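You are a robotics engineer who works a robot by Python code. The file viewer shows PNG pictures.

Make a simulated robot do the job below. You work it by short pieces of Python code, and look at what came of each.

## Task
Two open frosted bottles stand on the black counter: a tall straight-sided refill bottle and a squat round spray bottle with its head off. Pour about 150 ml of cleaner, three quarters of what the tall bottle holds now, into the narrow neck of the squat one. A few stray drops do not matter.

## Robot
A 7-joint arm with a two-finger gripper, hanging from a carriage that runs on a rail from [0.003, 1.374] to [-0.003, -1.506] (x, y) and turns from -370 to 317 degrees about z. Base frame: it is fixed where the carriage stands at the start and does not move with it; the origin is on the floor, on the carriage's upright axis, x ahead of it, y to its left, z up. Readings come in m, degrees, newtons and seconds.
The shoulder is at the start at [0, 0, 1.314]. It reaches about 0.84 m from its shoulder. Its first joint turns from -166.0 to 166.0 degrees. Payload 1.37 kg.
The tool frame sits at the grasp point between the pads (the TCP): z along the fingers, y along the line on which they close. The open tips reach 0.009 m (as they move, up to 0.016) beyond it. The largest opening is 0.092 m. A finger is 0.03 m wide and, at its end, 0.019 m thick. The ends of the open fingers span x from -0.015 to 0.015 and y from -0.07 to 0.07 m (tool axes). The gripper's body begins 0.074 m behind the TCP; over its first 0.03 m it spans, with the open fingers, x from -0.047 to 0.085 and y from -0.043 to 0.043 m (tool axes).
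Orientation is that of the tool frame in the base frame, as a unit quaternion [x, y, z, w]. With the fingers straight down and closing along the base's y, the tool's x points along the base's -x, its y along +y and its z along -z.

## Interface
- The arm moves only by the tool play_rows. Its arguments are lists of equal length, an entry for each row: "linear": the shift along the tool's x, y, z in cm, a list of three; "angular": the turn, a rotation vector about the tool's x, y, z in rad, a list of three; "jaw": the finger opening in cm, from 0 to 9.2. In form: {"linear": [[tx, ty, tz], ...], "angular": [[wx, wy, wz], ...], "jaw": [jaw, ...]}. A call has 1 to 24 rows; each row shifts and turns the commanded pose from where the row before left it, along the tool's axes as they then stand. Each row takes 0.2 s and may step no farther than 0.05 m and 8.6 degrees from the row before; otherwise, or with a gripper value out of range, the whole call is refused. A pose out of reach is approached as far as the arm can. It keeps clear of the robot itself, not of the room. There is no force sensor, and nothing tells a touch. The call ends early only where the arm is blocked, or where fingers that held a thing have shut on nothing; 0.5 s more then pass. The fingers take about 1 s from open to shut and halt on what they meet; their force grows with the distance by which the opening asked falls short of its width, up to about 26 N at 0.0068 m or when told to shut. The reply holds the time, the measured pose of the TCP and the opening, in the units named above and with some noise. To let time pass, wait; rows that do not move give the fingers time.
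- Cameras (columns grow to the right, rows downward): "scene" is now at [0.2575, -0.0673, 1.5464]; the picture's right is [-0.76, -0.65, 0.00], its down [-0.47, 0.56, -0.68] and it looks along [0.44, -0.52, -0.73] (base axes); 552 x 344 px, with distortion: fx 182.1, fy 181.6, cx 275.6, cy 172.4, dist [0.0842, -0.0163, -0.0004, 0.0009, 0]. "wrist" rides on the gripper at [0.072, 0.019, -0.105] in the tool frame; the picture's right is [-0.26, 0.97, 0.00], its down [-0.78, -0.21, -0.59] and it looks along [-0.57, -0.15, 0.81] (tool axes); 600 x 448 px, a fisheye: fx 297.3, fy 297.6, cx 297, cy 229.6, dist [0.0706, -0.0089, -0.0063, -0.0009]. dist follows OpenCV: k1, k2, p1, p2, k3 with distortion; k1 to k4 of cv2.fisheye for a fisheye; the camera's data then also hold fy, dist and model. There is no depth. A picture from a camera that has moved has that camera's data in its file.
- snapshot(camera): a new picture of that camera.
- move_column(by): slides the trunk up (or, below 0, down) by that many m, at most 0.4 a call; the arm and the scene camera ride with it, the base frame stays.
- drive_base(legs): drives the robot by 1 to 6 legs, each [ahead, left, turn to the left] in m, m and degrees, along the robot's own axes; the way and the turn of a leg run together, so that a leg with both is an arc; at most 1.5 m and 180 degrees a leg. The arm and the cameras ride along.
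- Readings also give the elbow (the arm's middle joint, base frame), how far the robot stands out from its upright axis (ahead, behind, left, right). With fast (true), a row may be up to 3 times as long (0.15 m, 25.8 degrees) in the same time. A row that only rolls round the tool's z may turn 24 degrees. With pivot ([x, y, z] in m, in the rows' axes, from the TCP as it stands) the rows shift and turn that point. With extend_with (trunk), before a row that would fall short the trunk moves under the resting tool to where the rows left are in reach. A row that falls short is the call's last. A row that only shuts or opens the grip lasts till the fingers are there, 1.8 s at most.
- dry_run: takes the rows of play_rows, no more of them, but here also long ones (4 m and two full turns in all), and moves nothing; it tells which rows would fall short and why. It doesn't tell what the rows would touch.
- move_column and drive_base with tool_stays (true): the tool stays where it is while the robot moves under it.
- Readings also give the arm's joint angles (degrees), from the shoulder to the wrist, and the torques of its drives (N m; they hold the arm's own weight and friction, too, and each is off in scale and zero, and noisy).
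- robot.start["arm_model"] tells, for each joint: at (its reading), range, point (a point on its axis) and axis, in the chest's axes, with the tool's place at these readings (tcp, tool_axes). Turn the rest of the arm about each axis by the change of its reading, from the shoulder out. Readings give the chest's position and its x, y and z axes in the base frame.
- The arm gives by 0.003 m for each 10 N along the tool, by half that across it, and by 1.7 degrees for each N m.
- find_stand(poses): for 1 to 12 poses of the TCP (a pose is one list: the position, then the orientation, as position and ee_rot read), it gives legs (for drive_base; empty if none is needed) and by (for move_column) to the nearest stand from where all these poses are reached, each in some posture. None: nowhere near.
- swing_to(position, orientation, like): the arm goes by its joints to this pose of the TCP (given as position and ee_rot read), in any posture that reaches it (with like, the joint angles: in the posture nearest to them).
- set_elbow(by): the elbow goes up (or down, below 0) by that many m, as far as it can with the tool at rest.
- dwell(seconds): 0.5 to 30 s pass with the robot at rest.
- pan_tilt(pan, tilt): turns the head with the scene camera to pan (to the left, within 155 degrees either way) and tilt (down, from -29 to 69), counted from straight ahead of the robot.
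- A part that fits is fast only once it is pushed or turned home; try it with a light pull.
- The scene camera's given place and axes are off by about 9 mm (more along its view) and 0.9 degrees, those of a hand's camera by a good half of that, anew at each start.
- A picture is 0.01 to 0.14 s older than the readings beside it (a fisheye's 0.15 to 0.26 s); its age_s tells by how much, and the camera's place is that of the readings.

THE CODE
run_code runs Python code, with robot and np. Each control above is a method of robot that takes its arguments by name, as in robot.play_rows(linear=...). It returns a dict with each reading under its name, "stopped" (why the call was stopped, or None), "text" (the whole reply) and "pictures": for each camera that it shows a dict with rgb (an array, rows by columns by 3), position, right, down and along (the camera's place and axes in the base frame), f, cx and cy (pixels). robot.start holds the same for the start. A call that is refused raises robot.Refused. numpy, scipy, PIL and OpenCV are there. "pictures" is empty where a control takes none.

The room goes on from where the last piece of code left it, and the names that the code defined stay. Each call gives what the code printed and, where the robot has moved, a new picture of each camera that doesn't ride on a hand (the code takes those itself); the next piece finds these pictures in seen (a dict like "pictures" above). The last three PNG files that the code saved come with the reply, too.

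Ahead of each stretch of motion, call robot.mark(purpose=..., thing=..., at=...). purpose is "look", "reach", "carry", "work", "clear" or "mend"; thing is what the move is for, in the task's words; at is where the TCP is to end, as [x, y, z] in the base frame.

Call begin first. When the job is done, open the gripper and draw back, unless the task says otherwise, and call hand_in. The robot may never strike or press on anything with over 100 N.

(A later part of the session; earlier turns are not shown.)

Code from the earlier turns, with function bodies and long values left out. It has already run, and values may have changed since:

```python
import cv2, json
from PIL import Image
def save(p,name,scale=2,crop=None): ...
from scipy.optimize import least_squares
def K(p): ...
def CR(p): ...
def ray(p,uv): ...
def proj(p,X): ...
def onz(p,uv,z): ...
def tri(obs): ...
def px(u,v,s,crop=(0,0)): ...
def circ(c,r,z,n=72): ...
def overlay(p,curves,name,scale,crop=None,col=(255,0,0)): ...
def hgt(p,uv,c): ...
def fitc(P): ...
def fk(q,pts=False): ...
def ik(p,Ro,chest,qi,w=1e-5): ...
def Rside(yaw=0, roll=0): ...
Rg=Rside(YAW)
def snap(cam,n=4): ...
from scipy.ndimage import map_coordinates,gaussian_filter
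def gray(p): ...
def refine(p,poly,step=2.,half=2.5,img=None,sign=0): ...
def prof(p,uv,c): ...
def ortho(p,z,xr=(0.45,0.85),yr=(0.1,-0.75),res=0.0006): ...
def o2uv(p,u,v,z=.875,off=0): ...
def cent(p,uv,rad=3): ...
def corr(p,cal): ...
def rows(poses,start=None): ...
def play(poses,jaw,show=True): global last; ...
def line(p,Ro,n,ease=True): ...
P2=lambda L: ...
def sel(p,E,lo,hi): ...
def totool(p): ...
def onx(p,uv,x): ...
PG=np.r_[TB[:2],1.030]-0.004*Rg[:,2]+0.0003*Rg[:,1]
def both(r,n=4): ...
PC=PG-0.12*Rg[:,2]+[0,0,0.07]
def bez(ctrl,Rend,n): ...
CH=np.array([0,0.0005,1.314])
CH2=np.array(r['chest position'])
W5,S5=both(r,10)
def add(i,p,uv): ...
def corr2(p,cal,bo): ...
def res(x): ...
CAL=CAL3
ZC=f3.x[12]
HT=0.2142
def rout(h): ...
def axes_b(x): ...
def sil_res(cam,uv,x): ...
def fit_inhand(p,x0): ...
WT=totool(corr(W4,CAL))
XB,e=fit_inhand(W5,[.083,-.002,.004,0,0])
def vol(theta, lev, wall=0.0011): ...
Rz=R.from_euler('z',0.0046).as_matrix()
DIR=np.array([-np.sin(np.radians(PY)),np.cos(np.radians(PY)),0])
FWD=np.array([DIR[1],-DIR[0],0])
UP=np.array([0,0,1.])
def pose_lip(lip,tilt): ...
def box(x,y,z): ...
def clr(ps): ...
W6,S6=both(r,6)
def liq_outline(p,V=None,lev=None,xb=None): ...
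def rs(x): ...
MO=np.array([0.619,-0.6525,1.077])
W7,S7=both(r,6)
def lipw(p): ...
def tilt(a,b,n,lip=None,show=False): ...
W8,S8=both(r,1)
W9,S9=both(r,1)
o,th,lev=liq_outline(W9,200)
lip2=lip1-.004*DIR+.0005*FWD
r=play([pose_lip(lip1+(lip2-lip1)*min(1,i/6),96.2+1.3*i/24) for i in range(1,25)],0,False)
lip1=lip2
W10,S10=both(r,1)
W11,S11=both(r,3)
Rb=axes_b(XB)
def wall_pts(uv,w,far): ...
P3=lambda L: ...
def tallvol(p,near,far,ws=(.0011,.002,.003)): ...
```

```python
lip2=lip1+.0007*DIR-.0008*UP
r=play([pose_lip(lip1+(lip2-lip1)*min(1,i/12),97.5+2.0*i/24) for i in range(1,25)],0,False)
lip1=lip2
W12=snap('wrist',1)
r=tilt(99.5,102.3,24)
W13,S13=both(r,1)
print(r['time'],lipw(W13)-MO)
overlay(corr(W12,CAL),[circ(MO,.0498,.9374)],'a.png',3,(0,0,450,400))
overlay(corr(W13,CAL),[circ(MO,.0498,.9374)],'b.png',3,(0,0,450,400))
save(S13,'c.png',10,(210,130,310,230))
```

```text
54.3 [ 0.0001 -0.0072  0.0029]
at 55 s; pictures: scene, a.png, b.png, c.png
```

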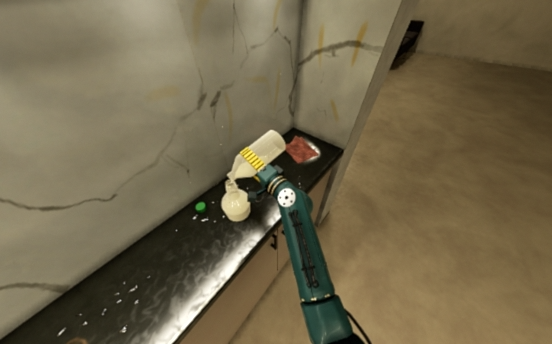

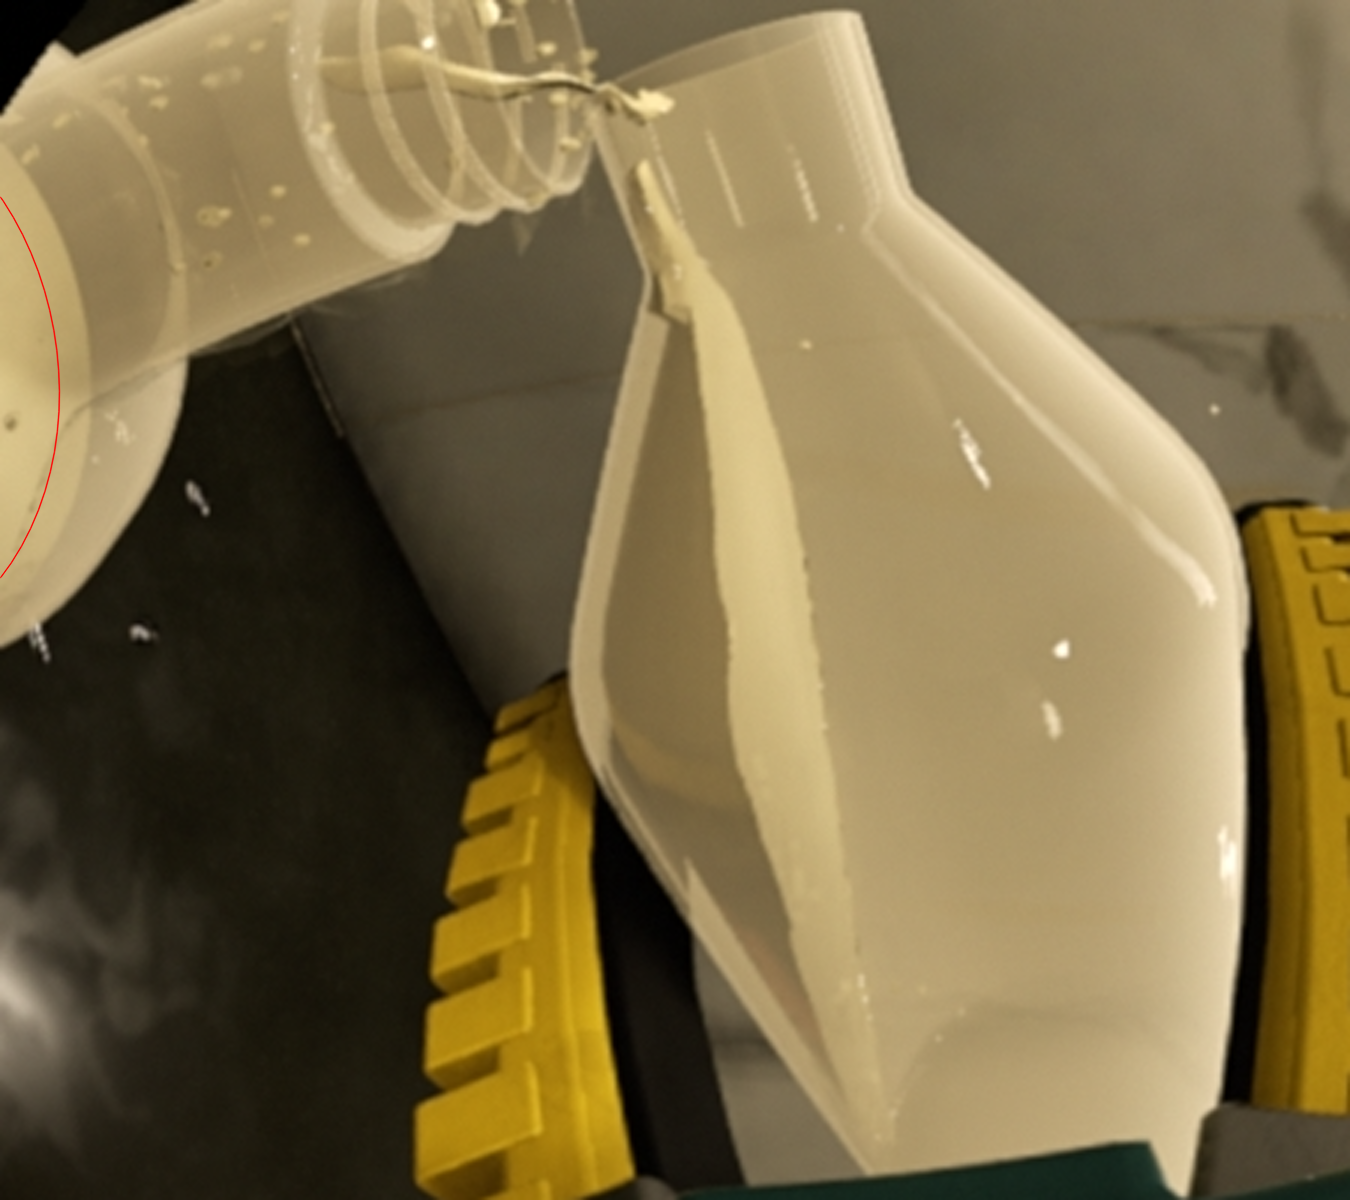

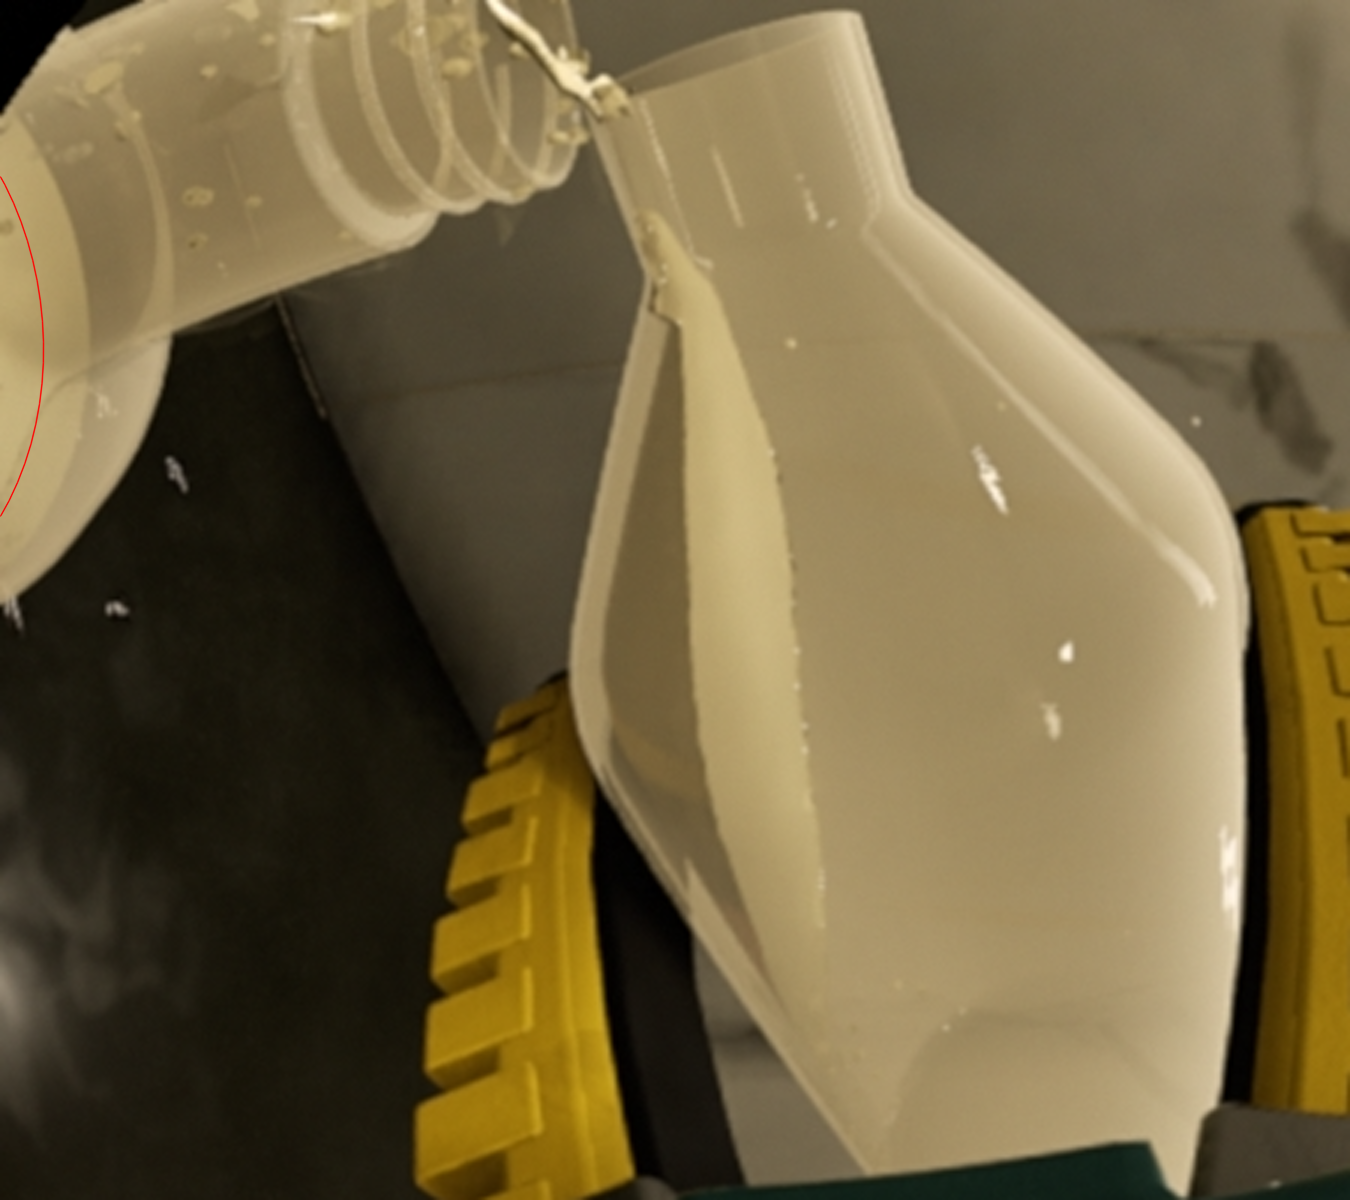

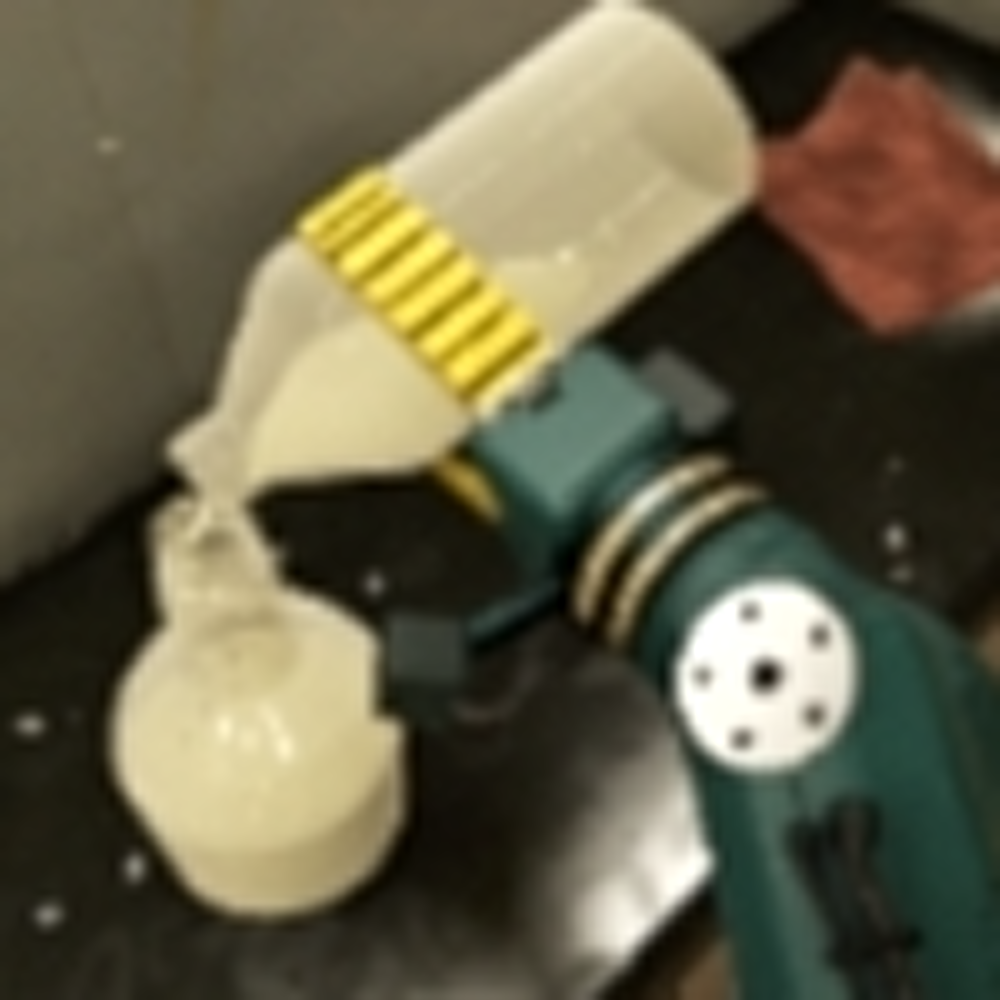

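```python
W14,S14=both(r,2)
print('W13');tallvol(W13,[(685,380),(689,600),(712,800),(760,960)],[(775,470),(797,650),(822,880)])
# squat level: register the camera on the neck ring, then fit the liquid's far edge
def rin(h):return .0498+(h-.0372)*.095
def sqvol(h):
    z=np.linspace(.0372,h,50);return np.pi*(rin(z)**2).mean()*(h-.0372)*1e6
def sqlevel(p,edge,sil):
    w=corr(p,CAL);e=refine(p,P3(edge),half=3,img=p['f32'][...,0]-.5*p['f32'][...,2]);s_=refine(p,P3(sil),half=3)
    g=least_squares(lambda x:np.linalg.norm(onz(w,e,ZC+x[0])[:,:2]-MO[:2],axis=1)-rin(x[0]),[.045])
    pr=prof(w,s_,MO);o=np.argsort(pr[:,1])
    return g.x[0],g.fun.std(),np.interp([.028,.034,.04],pr[o,1],pr[o,0])-ZC
for nm,p,e,s_ in [('7',W7,[(20,335),(80,410),(115,495),(126,580),(108,670)],[(248,455),(245,540),(222,615),(180,690),(150,722)]),
  ('8',W8,[(15,295),(60,375),(88,460),(88,560),(55,635)],[(221,425),(214,510),(185,575),(140,645),(115,675)]),
  ('11',W11,[(30,235),(68,315),(88,410),(80,500),(50,575)],[(192,385),(180,465),(140,540),(95,605)]),
  ('13',W13,[(30,150),(68,230),(88,320),(80,420),(50,495)],[(170,350),(152,425),(105,495),(50,560)])]:
    a=sqlevel(p,e,s_);print(nm,a,sqvol(a[0]))
overlay(corr(W14,CAL),[circ(MO,.0498,.9374)],'a.png',3,(0,0,450,400))
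Image.fromarray(cv2.resize(np.concatenate([p['rgb'][170:235,210:265] for p in (S7,S14)],1),None,fx=12,fy=12,interpolation=cv2.INTER_CUBIC)).save('b.png')
```

```text
W13
  w 0.0011 tilt 102.2 side -0.8 vol 90 / 90  res 0.44
  w 0.002 tilt 102.2 side -0.3 vol 81 / 90  res 0.44
  w 0.003 tilt 102.2 side 0.2 vol 71 / 89  res 0.46
7 (np.float64(0.03669157965731261), np.float64(0.0003044787473031994), array([0.1175, 0.1135, 0.1066])) -3.9574022632391053
8 (np.float64(0.033633996524843945), np.float64(0.00020569093949508366), array([0.1153, 0.1111, 0.1044])) -27.5951462778109
11 (np.float64(0.04416559737073081), np.float64(0.0003177696490922397), array([0.1179, 0.114 , 0.1077])) 54.99525441302013
13 (np.float64(0.05105538369911691), np.float64(0.0006541324980562941), array([0.1175, 0.1136, 0.1075])) 110.82975606458184
at 58 s; pictures: a.png, b.png
```

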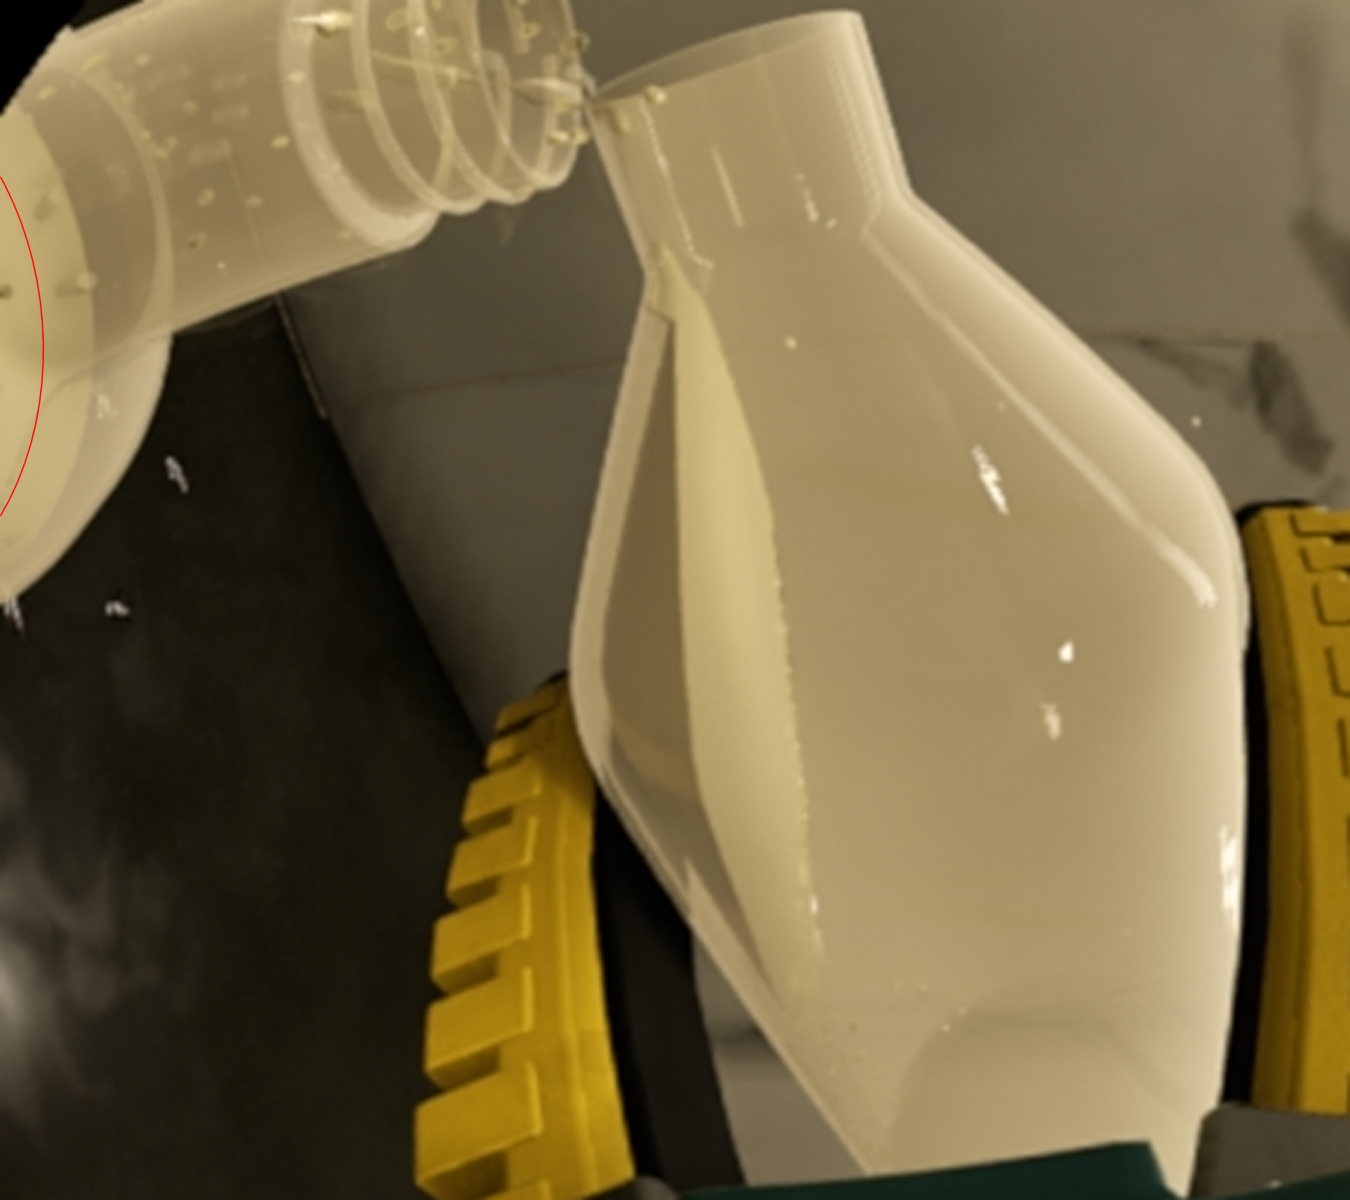

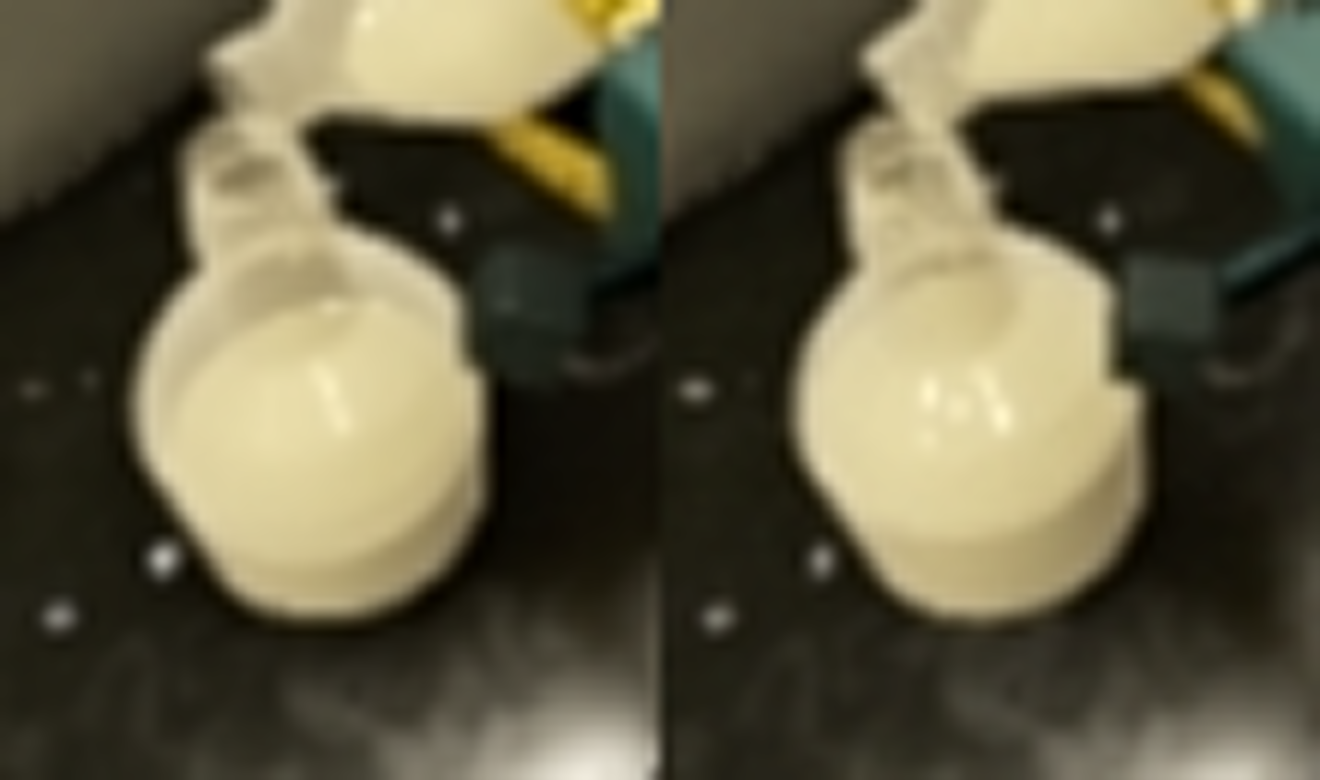

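```python
r=tilt(102.3,104.6,24)
W15,S15=both(r,1)
print(r['time'],lipw(W15)-MO)
print('W14');tallvol(W14,[(676,380),(682,600),(701,800),(755,960)],[(762,470),(787,650),(810,880)],ws=(.002,))
overlay(corr(W15,CAL),[circ(MO,.0498,.9374)],'a.png',3,(0,0,450,400))
```

```text
65.7 [-0.002  -0.009   0.0044]
W14
  w 0.002 tilt 102.2 side -1.1 vol 70 / 79  res 0.43
at 66 s; pictures: scene, a.png
```

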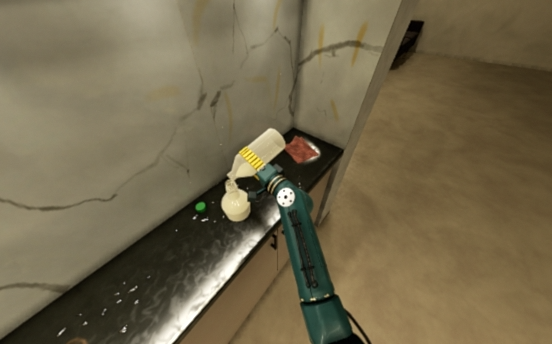

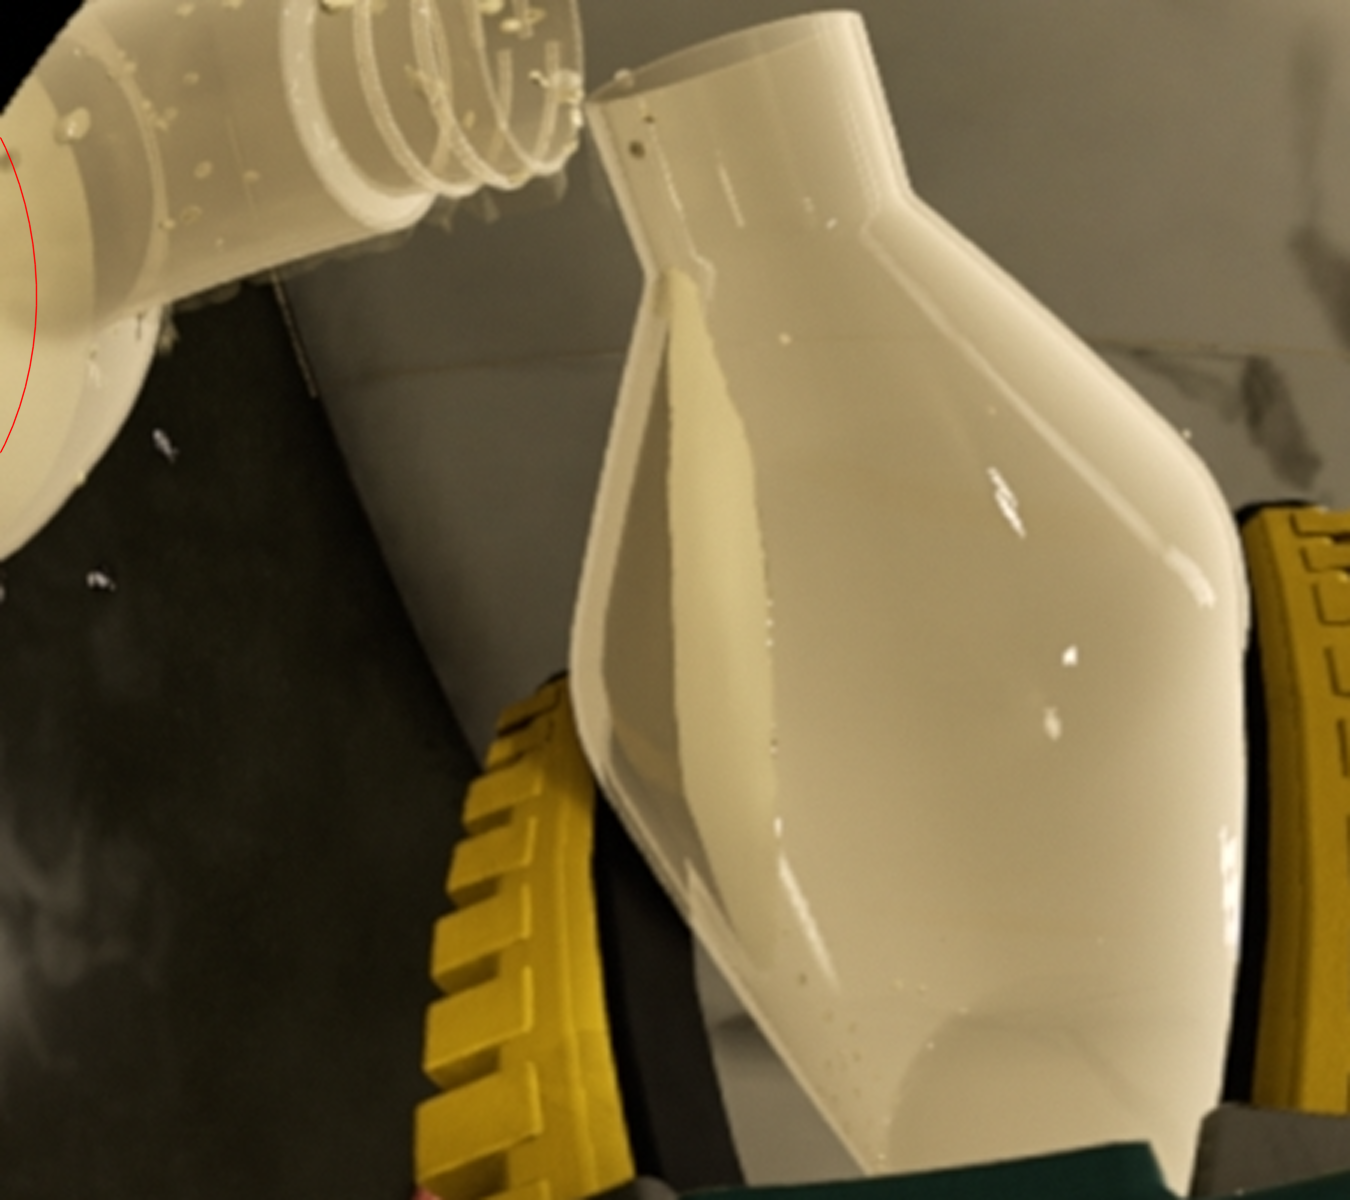

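```python
W16,S16=both(r,3)
for p in (W15,W16):
    tallvol(p,[(669,380),(674,600),(688,800),(735,930)],[(751,470),(771,650),(776,800)])
    a=sqlevel(p,[(84,190),(93,280),(82,380),(50,455)],[(160,340),(140,395),(98,460),(45,520)]);print(a,sqvol(a[0]))
overlay(corr(W16,CAL),[circ(MO,.0498,.9374)],'a.png',3,(0,0,450,400))
Image.fromarray(cv2.resize(np.concatenate([p['rgb'][170:235,210:265] for p in (S7,S16)],1),None,fx=12,fy=12,interpolation=cv2.INTER_CUBIC)).save('b.png')
def scene_level(p):
    w=corr(p,CAL);az=np.arctan2(*(w['position'][:2]-MO[:2])[::-1])+np.linspace(-.6,.6,25);H=np.arange(.02,.075,.0002);g=gray(p);v=[]
    for h in H:
        uv=proj(w,np.c_[MO[0]+rin(h)*np.cos(az),MO[1]+rin(h)*np.sin(az),np.full(25,ZC+h)]);v.append(map_coordinates(g[150:260,180:300],[uv[:,1]-150,uv[:,0]-180],order=3).mean())
    return H[np.argmax(np.gradient(v))]
for p in (S6,S7,S11,S14,S16):
    q=dict(p);[q.__setitem__(k,S7[k]) for k in('position','right','down','along')];h=scene_level(q);print(h,sqvol(h))
```

```text
w 0.0011 tilt 104.4 side -1.5 vol 60 / 60  res 0.43
  w 0.002 tilt 104.4 side -1.0 vol 53 / 59  res 0.40
  w 0.003 tilt 104.5 side -0.3 vol 45 / 58  res 0.39
(np.float64(0.05520191690377405), np.float64(0.0006908477692707239), array([0.118 , 0.1144, 0.1088])) 145.13018850340595
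  w 0.0011 tilt 104.0 side -2.0 vol 55 / 55  res 0.38
  w 0.002 tilt 104.0 side -1.4 vol 48 / 54  res 0.32
  w 0.003 tilt 104.1 side -0.7 vol 41 / 53  res 0.26
(np.float64(0.05586027363605984), np.float64(0.0005609332799939243), array([0.1178, 0.1144, 0.1087])) 150.6247064887262
0.04139999999999987 32.9862453270996
0.04219999999999986 39.329142518677095
0.04899999999999982 94.02224361722786
0.05859999999999976 173.63346444575612
0.061799999999999744 200.8019247549236
at 70 s; pictures: a.png, b.png
```

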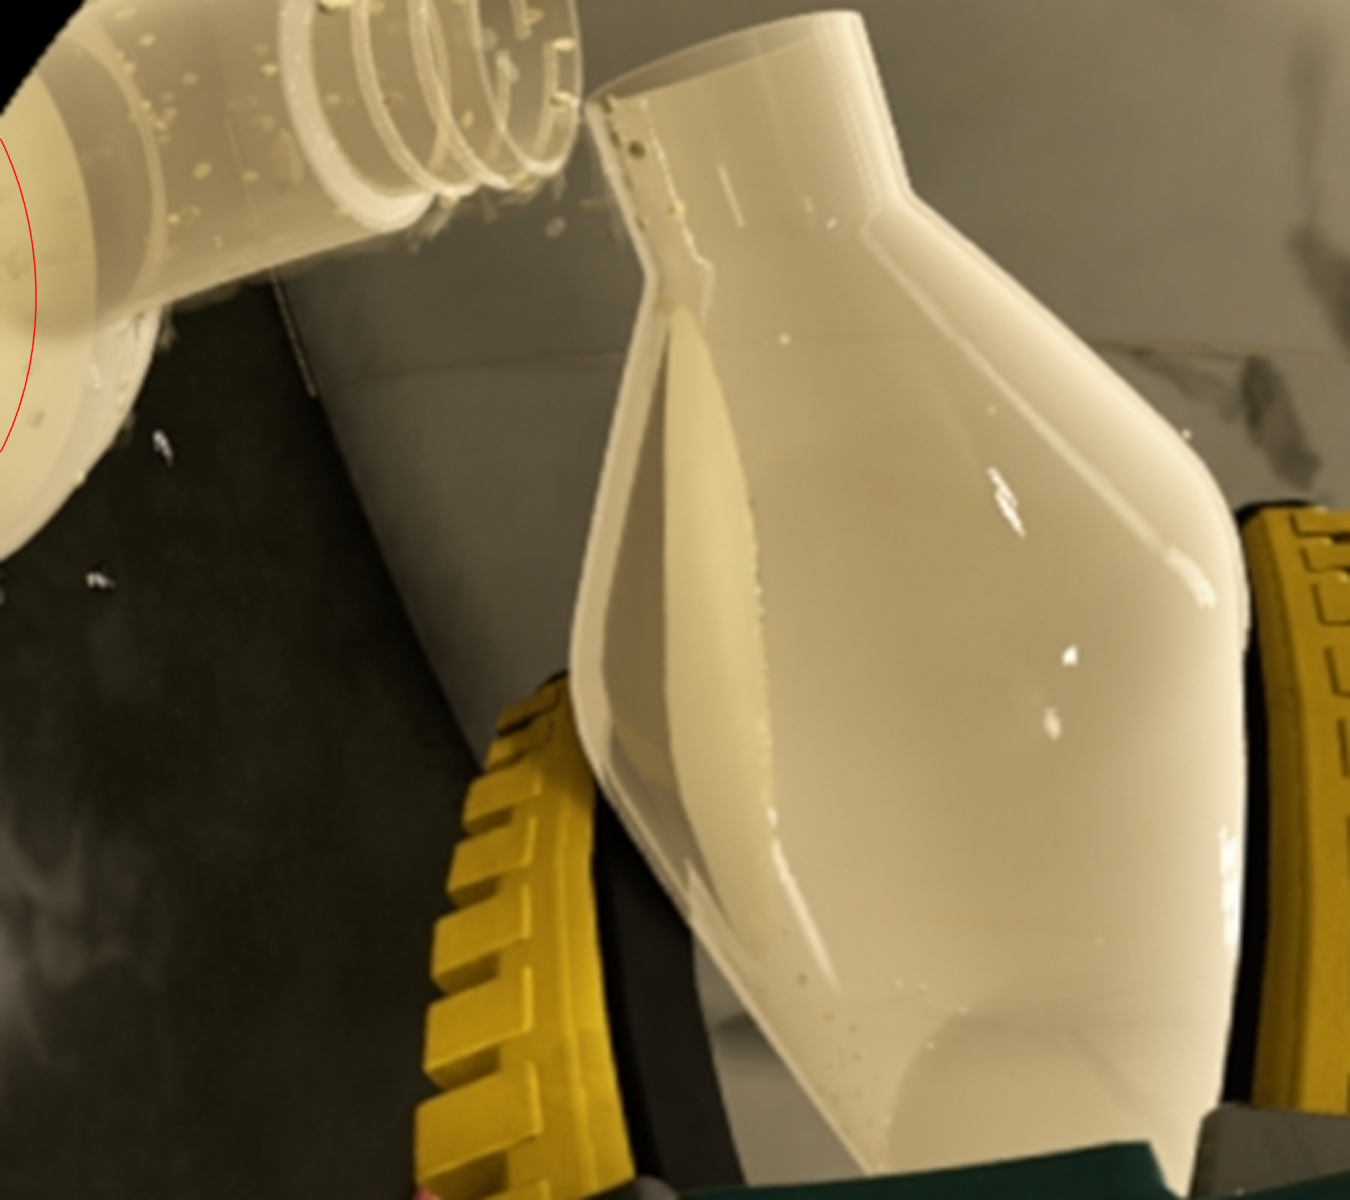

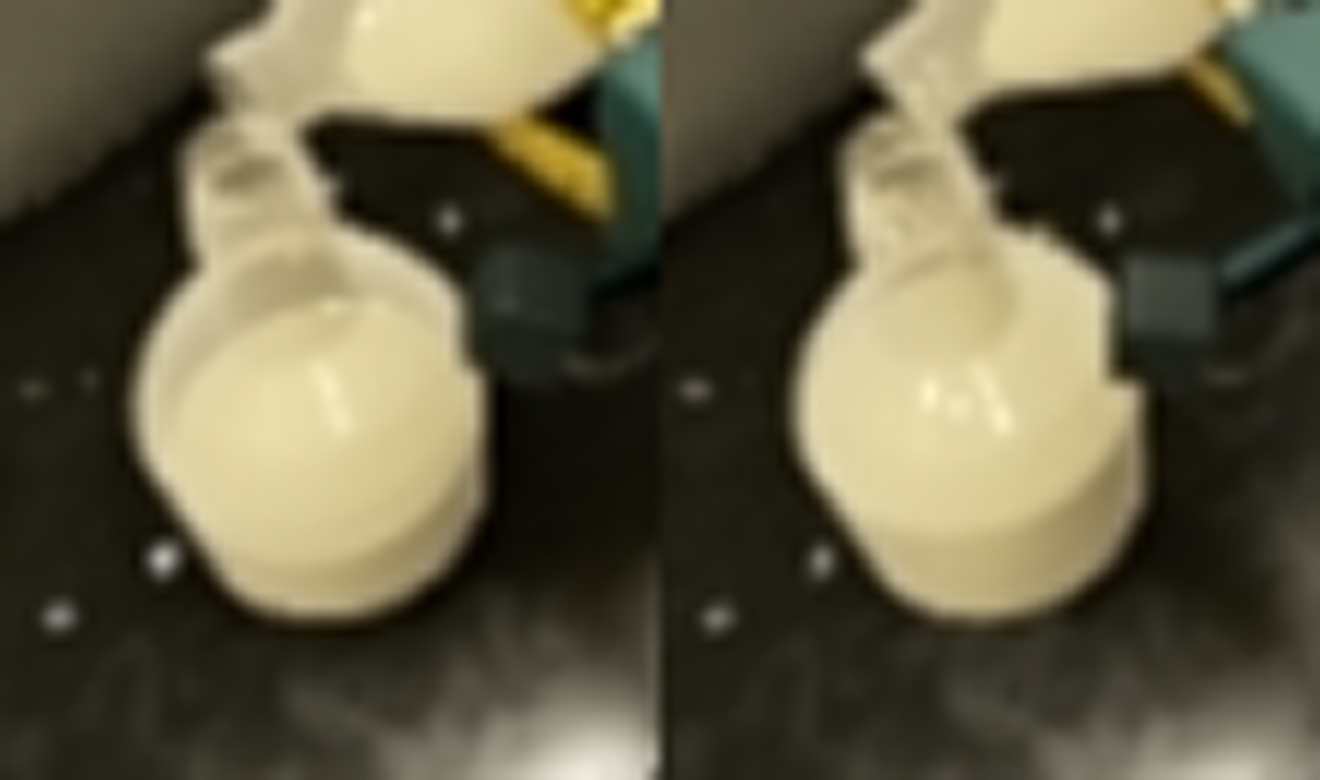

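```python
lip3=MO+.020*UP
ps=[]
for i in range(1,11):
    t=i/10;e=t*t*(3-2*t);h=min(1,t*2.5);h=h*h*(3-2*h)
    l=np.r_[(lip1+(lip3-lip1)*h)[:2],lip1[2]+(lip3[2]-lip1[2])*e];ps.append(pose_lip(l,104.6-24.6*e))
robot.mark(purpose='work',thing='tip the tall refill bottle back to end the pour',at=ps[-1][0].tolist())
r=play(ps,0,False)
PC2=CH2+Rz@(PC-CH)
ps=bez([[.53,-.78,1.115],[.45,-.67,1.112],PC2],Rz@Rg,24);c=clr(ps);print(c)
assert c.min()>.015
robot.mark(purpose='carry',thing='tall refill bottle back to its place',at=PG.tolist())
r=play(ps,0)
W17,S17=both(r,4)
Image.fromarray(cv2.resize(np.concatenate([p['rgb'][120:350,460:600] for p in (W5,W17)],1),None,fx=5,fy=5,interpolation=cv2.INTER_CUBIC)).save('a.png')
Image.fromarray(cv2.resize(np.concatenate([p['rgb'][160:235,205:280] for p in (S5,S17)],1),None,fx=10,fy=10,interpolation=cv2.INTER_CUBIC)).save('b.png')
save(W17,'c.png',2)
```

```text
[0.0153 0.0181 0.0227 0.0288 0.0355 0.0422 0.0454 0.0496 0.0558 0.0596 0.0632 0.0665 0.0657 0.0542 0.0447 0.0408 0.043  0.05   0.0604 0.0721 0.0838 0.0933
 0.1    0.1024]
time: 77.2
position: [0.4918, -0.5009, 1.1027]
ee_rot: [0.7, 0.096, 0.701, -0.093]
width: 0.0821
joint angles: [29.8, -44.6, 87.3, 63.7, 74.2, -47.2, 112.3]
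joint torques: [0.33, 7.28, 14.09, 8.44, 0.61, 0.6, 0.1]
elbow: [0.0179, -0.393, 1.1085]
joints allow a turn about the tool's z of: [60.0, -300.0]
trunk travel left (down, up): [-0.353, 0.307]
robot x, y, heading: [0.0021, -0.3834, 0.5]
stands out: [0.518, 0.179, 0.131, 0.229]
chest position: [-0.0009, -0.3839, 1.3117]
chest axes: [[1.0, 0.0046, -0.0001], [-0.0046, 1.0, 0.0], [0.0001, 0.0, 1.0]]
head pan, tilt: [-49.5, 46.9]
err [ 0.0007 -0.0019  0.0023] [-0.2303 -0.1126  0.1025] []
at 77 s; pictures: scene, a.png, b.png, c.png
```

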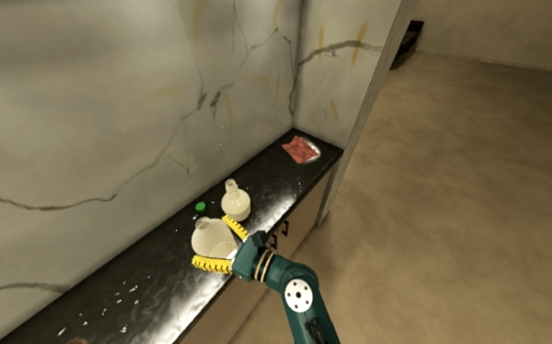

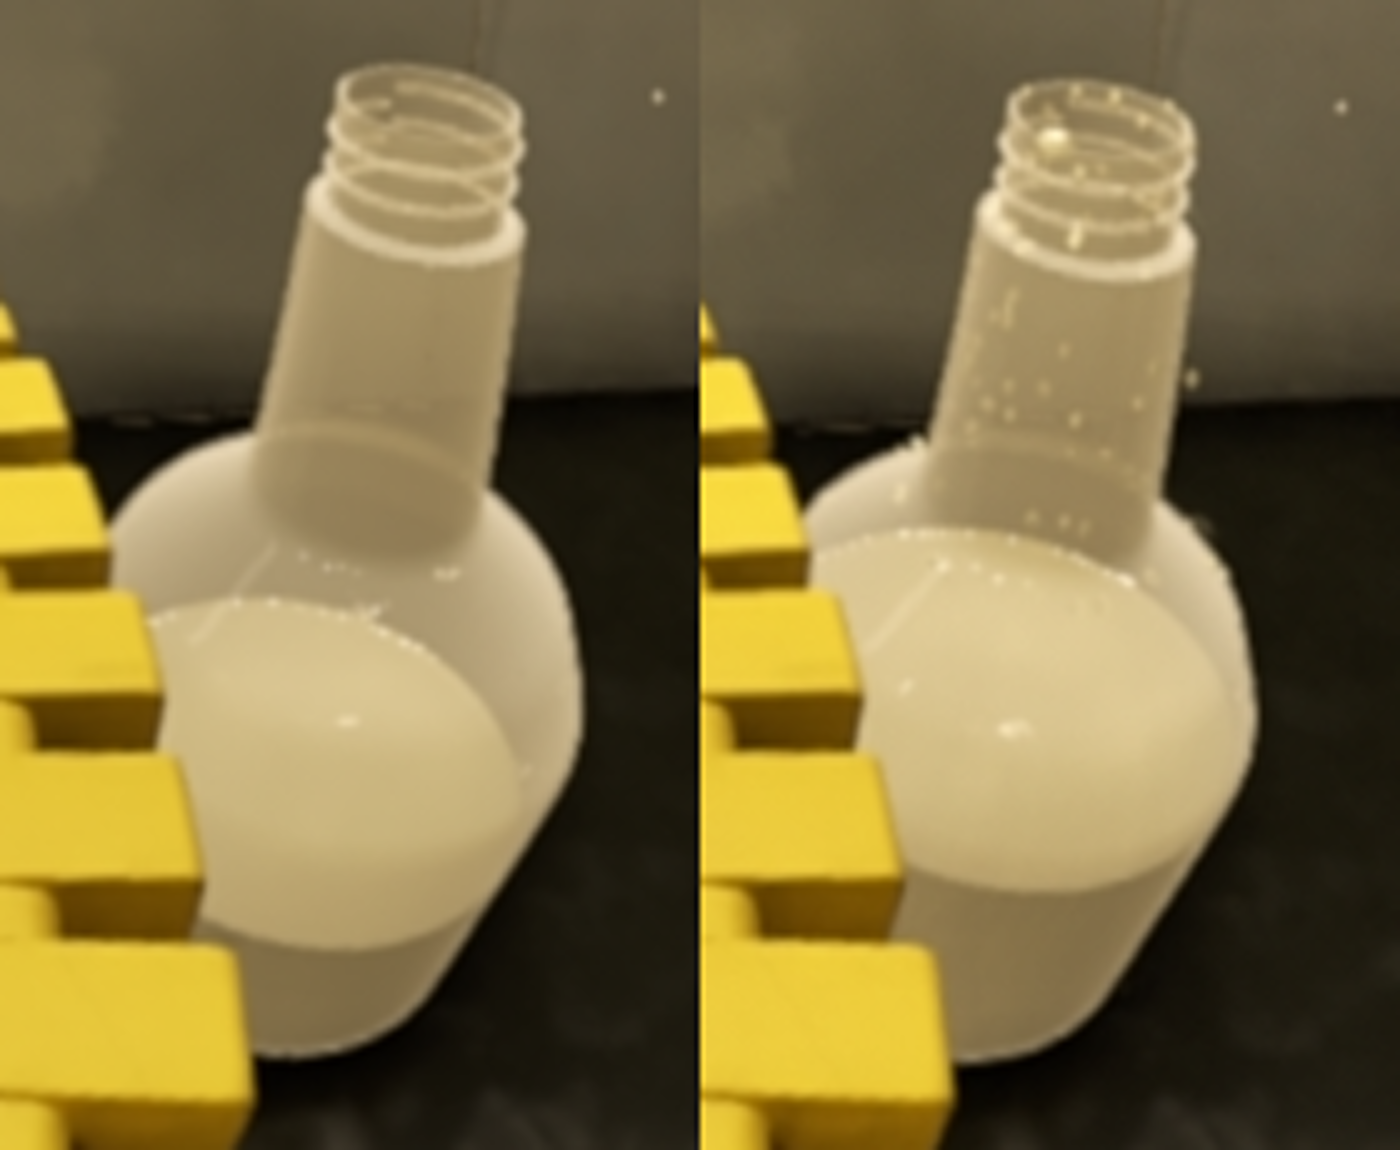

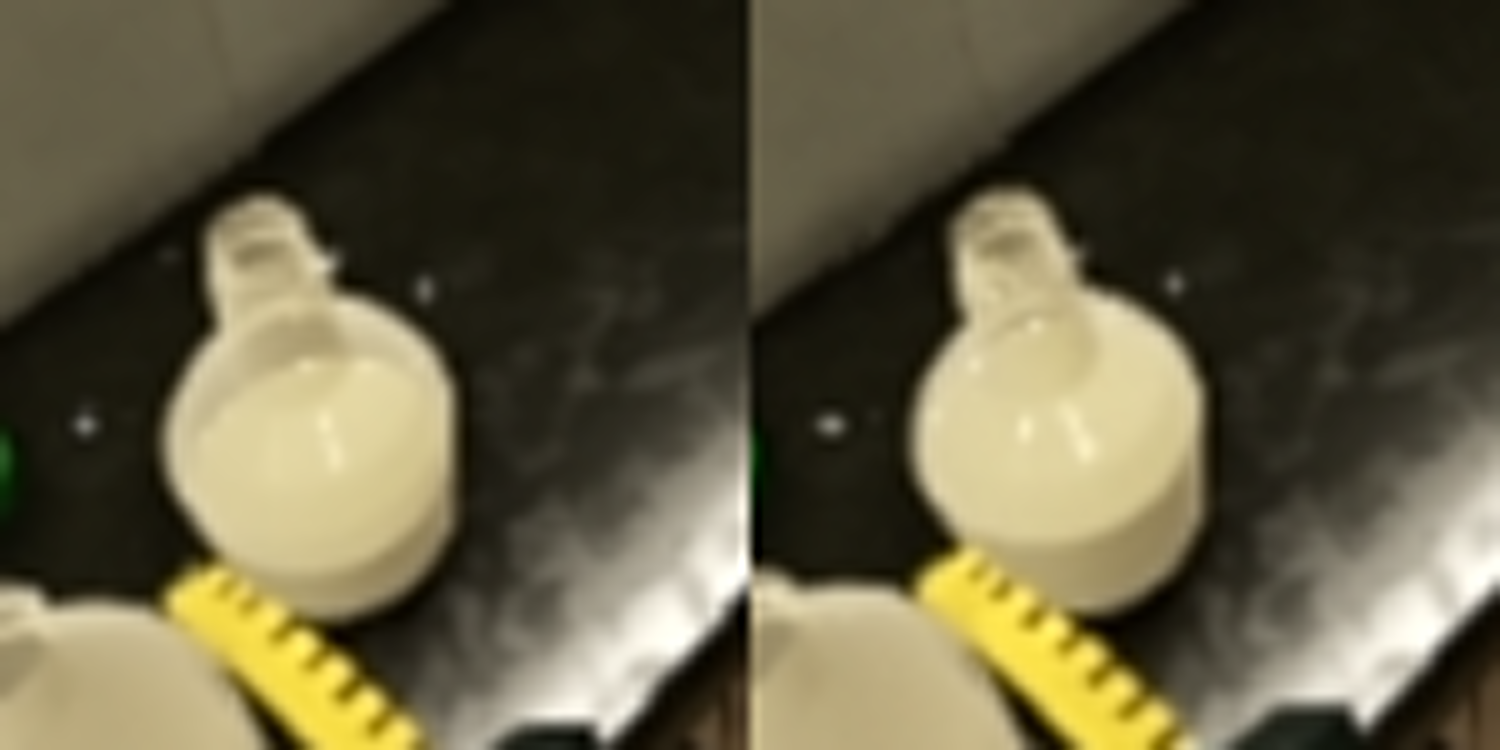

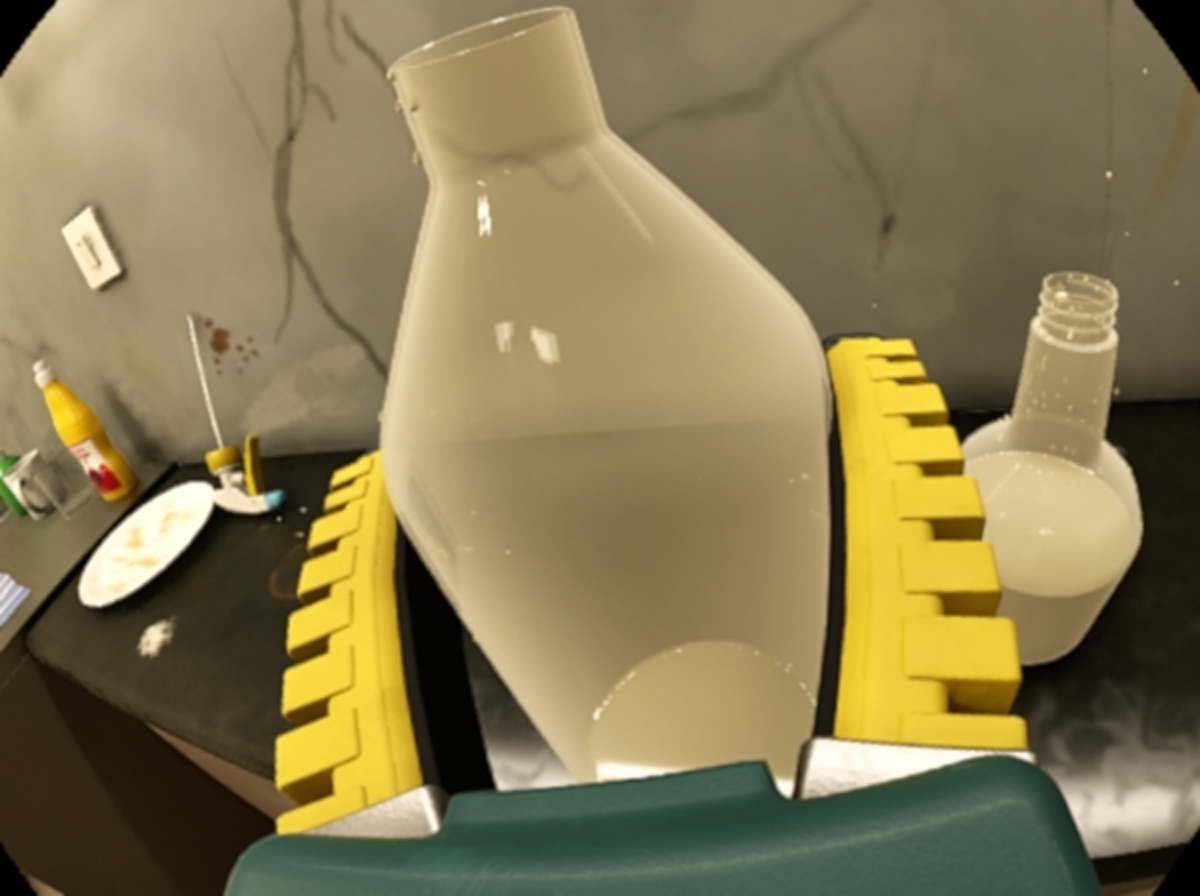

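```python
def lv(p,near,far,rim,off):
    w=corr(p,CAL);Q=lambda L:[px(u-off,v,5,(460,120)) for u,v in L]
    e=np.concatenate([refine(p,Q(l),half=2) for l in [near]+far]);c=onz(w,Q([rim])[0],1.0785)
    g=least_squares(lambda x:np.linalg.norm(onz(w,e,ZC+x[0])[:,:2]-c[:2],axis=1)-x[1],[.045,.05]);return g.x,g.fun.std(),c
a=lv(W5,[(215,925),(280,944),(350,950),(410,940),(460,918)],[[(185,610),(230,602)],[(445,665),(490,710),(515,765)]],(429,104),0)
b=lv(W17,[(915,860),(975,884),(1045,893),(1120,885),(1180,858)],[[(830,548),(880,534)],[(1160,602),(1200,645),(1228,695)]],(1100,118),700)
print(a,b);dv=sqvol(b[0][0])-sqvol(a[0][0]);print('gain',dv)
for p,l in((W5,[(590,660),(640,612),(680,597)]),(W17,[(612,690),(655,655),(695,643)])):
    X=wall_pts(refine(p,P2(l),half=3),.002,1);print('tall level',(X[:,0]+HT).mean())
assert 138<dv<165
robot.mark(purpose='carry',thing='tall refill bottle back to its place',at=PG.tolist())
r=robot.drive_base(legs=[[0,0.388,0]]);print(r['text'])
```

```text
(array([0.0391, 0.0494]), np.float64(0.00017507262130460422), array([ 0.6185, -0.6517,  1.0785])) (array([0.0601, 0.0515]), np.float64(0.00022301025898488453), array([ 0.6204, -0.6509,  1.0785]))
gain 171.74756307005984
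tall level 0.036358991221345054
tall level 0.008371014798155368
Traceback (most recent call last):
  File "code38", line 11, in <module>
    assert 138<dv<165
           ^^^^^^^^^^
AssertionError
at 77 s; pictures: none, as the robot has not moved
```

```python
W18,S18=both(r,8)
def lv2(p,off,near,far,base,side,rim):
    w=corr(p,CAL);Q=lambda L:[px(u-off,v,5,(460,120)) for u,v in L]
    e=np.concatenate([refine(p,Q(l),half=2) for l in [near]+far]);bs=refine(p,Q(base),half=2);rm=refine(p,Q(rim),half=1.5,sign=1)
    def rs(x):
        c=x[:2];z0=x[2]
        return np.r_[np.linalg.norm(onz(w,e,z0+x[3])[:,:2]-c,axis=1)-x[4],np.linalg.norm(onz(w,bs,z0)[:,:2]-c,axis=1)-.0475,np.linalg.norm(onz(w,rm,z0+.178)[:,:2]-c,axis=1)-.0148]*1000
    g=least_squares(rs,[.619,-.652,.9,.045,.05],x_scale=.001);return g.x,g.fun.std()
a=lv2(W5,0,[(215,925),(280,944),(350,950),(410,940),(460,918)],[[(185,610),(230,602)],[(445,665),(490,710),(515,765)]],[(262,1057),(310,1059),(360,1047),(405,1020)],None,[(337,92),(352,72),(395,62),(450,70),(500,92),(521,115)])
print(a)
for p in (W17,W18):
    b=lv2(p,700,[(915,860),(975,884),(1045,893),(1120,885),(1180,858)],[[(830,548),(880,534)],[(1160,602),(1200,645),(1228,695)]],[(962,1063),(1000,1062),(1045,1050),(1085,1025)],None,[(1008,106),(1025,87),(1068,77),(1120,84),(1170,106),(1191,130)])
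    rm=(a[0][4]+b[0][4])/2;print(b,np.pi*rm**2*(b[0][3]-a[0][3])*1e6)
for p,l in((W5,[(590,660),(640,612),(680,597),(740,598),(790,625)]),(W18,[(612,690),(655,655),(695,643),(745,644),(790,672)])):
  for w in (.0011,.002,.003):
    X=wall_pts(refine(p,P2(l),half=3),w,1);print('tall level',w,(X[:,0]+HT).mean(),X[:,0].std())
save(W18,'c.png',2)
```

```text
(array([ 0.6182, -0.6516,  0.9014,  0.0382,  0.0493]), np.float64(0.16555056255606793))
(array([ 0.6201, -0.651 ,  0.9012,  0.0593,  0.0514]), np.float64(0.21811726770729825)) 168.37627556184498
(array([ 0.6201, -0.651 ,  0.9012,  0.0594,  0.0514]), np.float64(0.2132728268265637)) 168.53795396541474
tall level 0.0011 0.03545615065046514 0.0014517237205216673
tall level 0.002 0.036677291463871574 0.0013530833638445267
tall level 0.003 0.03803805706714526 0.001268801924152343
tall level 0.0011 0.0066700531727023685 0.0017551984861890538
tall level 0.002 0.008077598345567306 0.0015920431963558157
tall level 0.003 0.009663497779707814 0.001419326712936958
at 77 s; pictures: c.png
```

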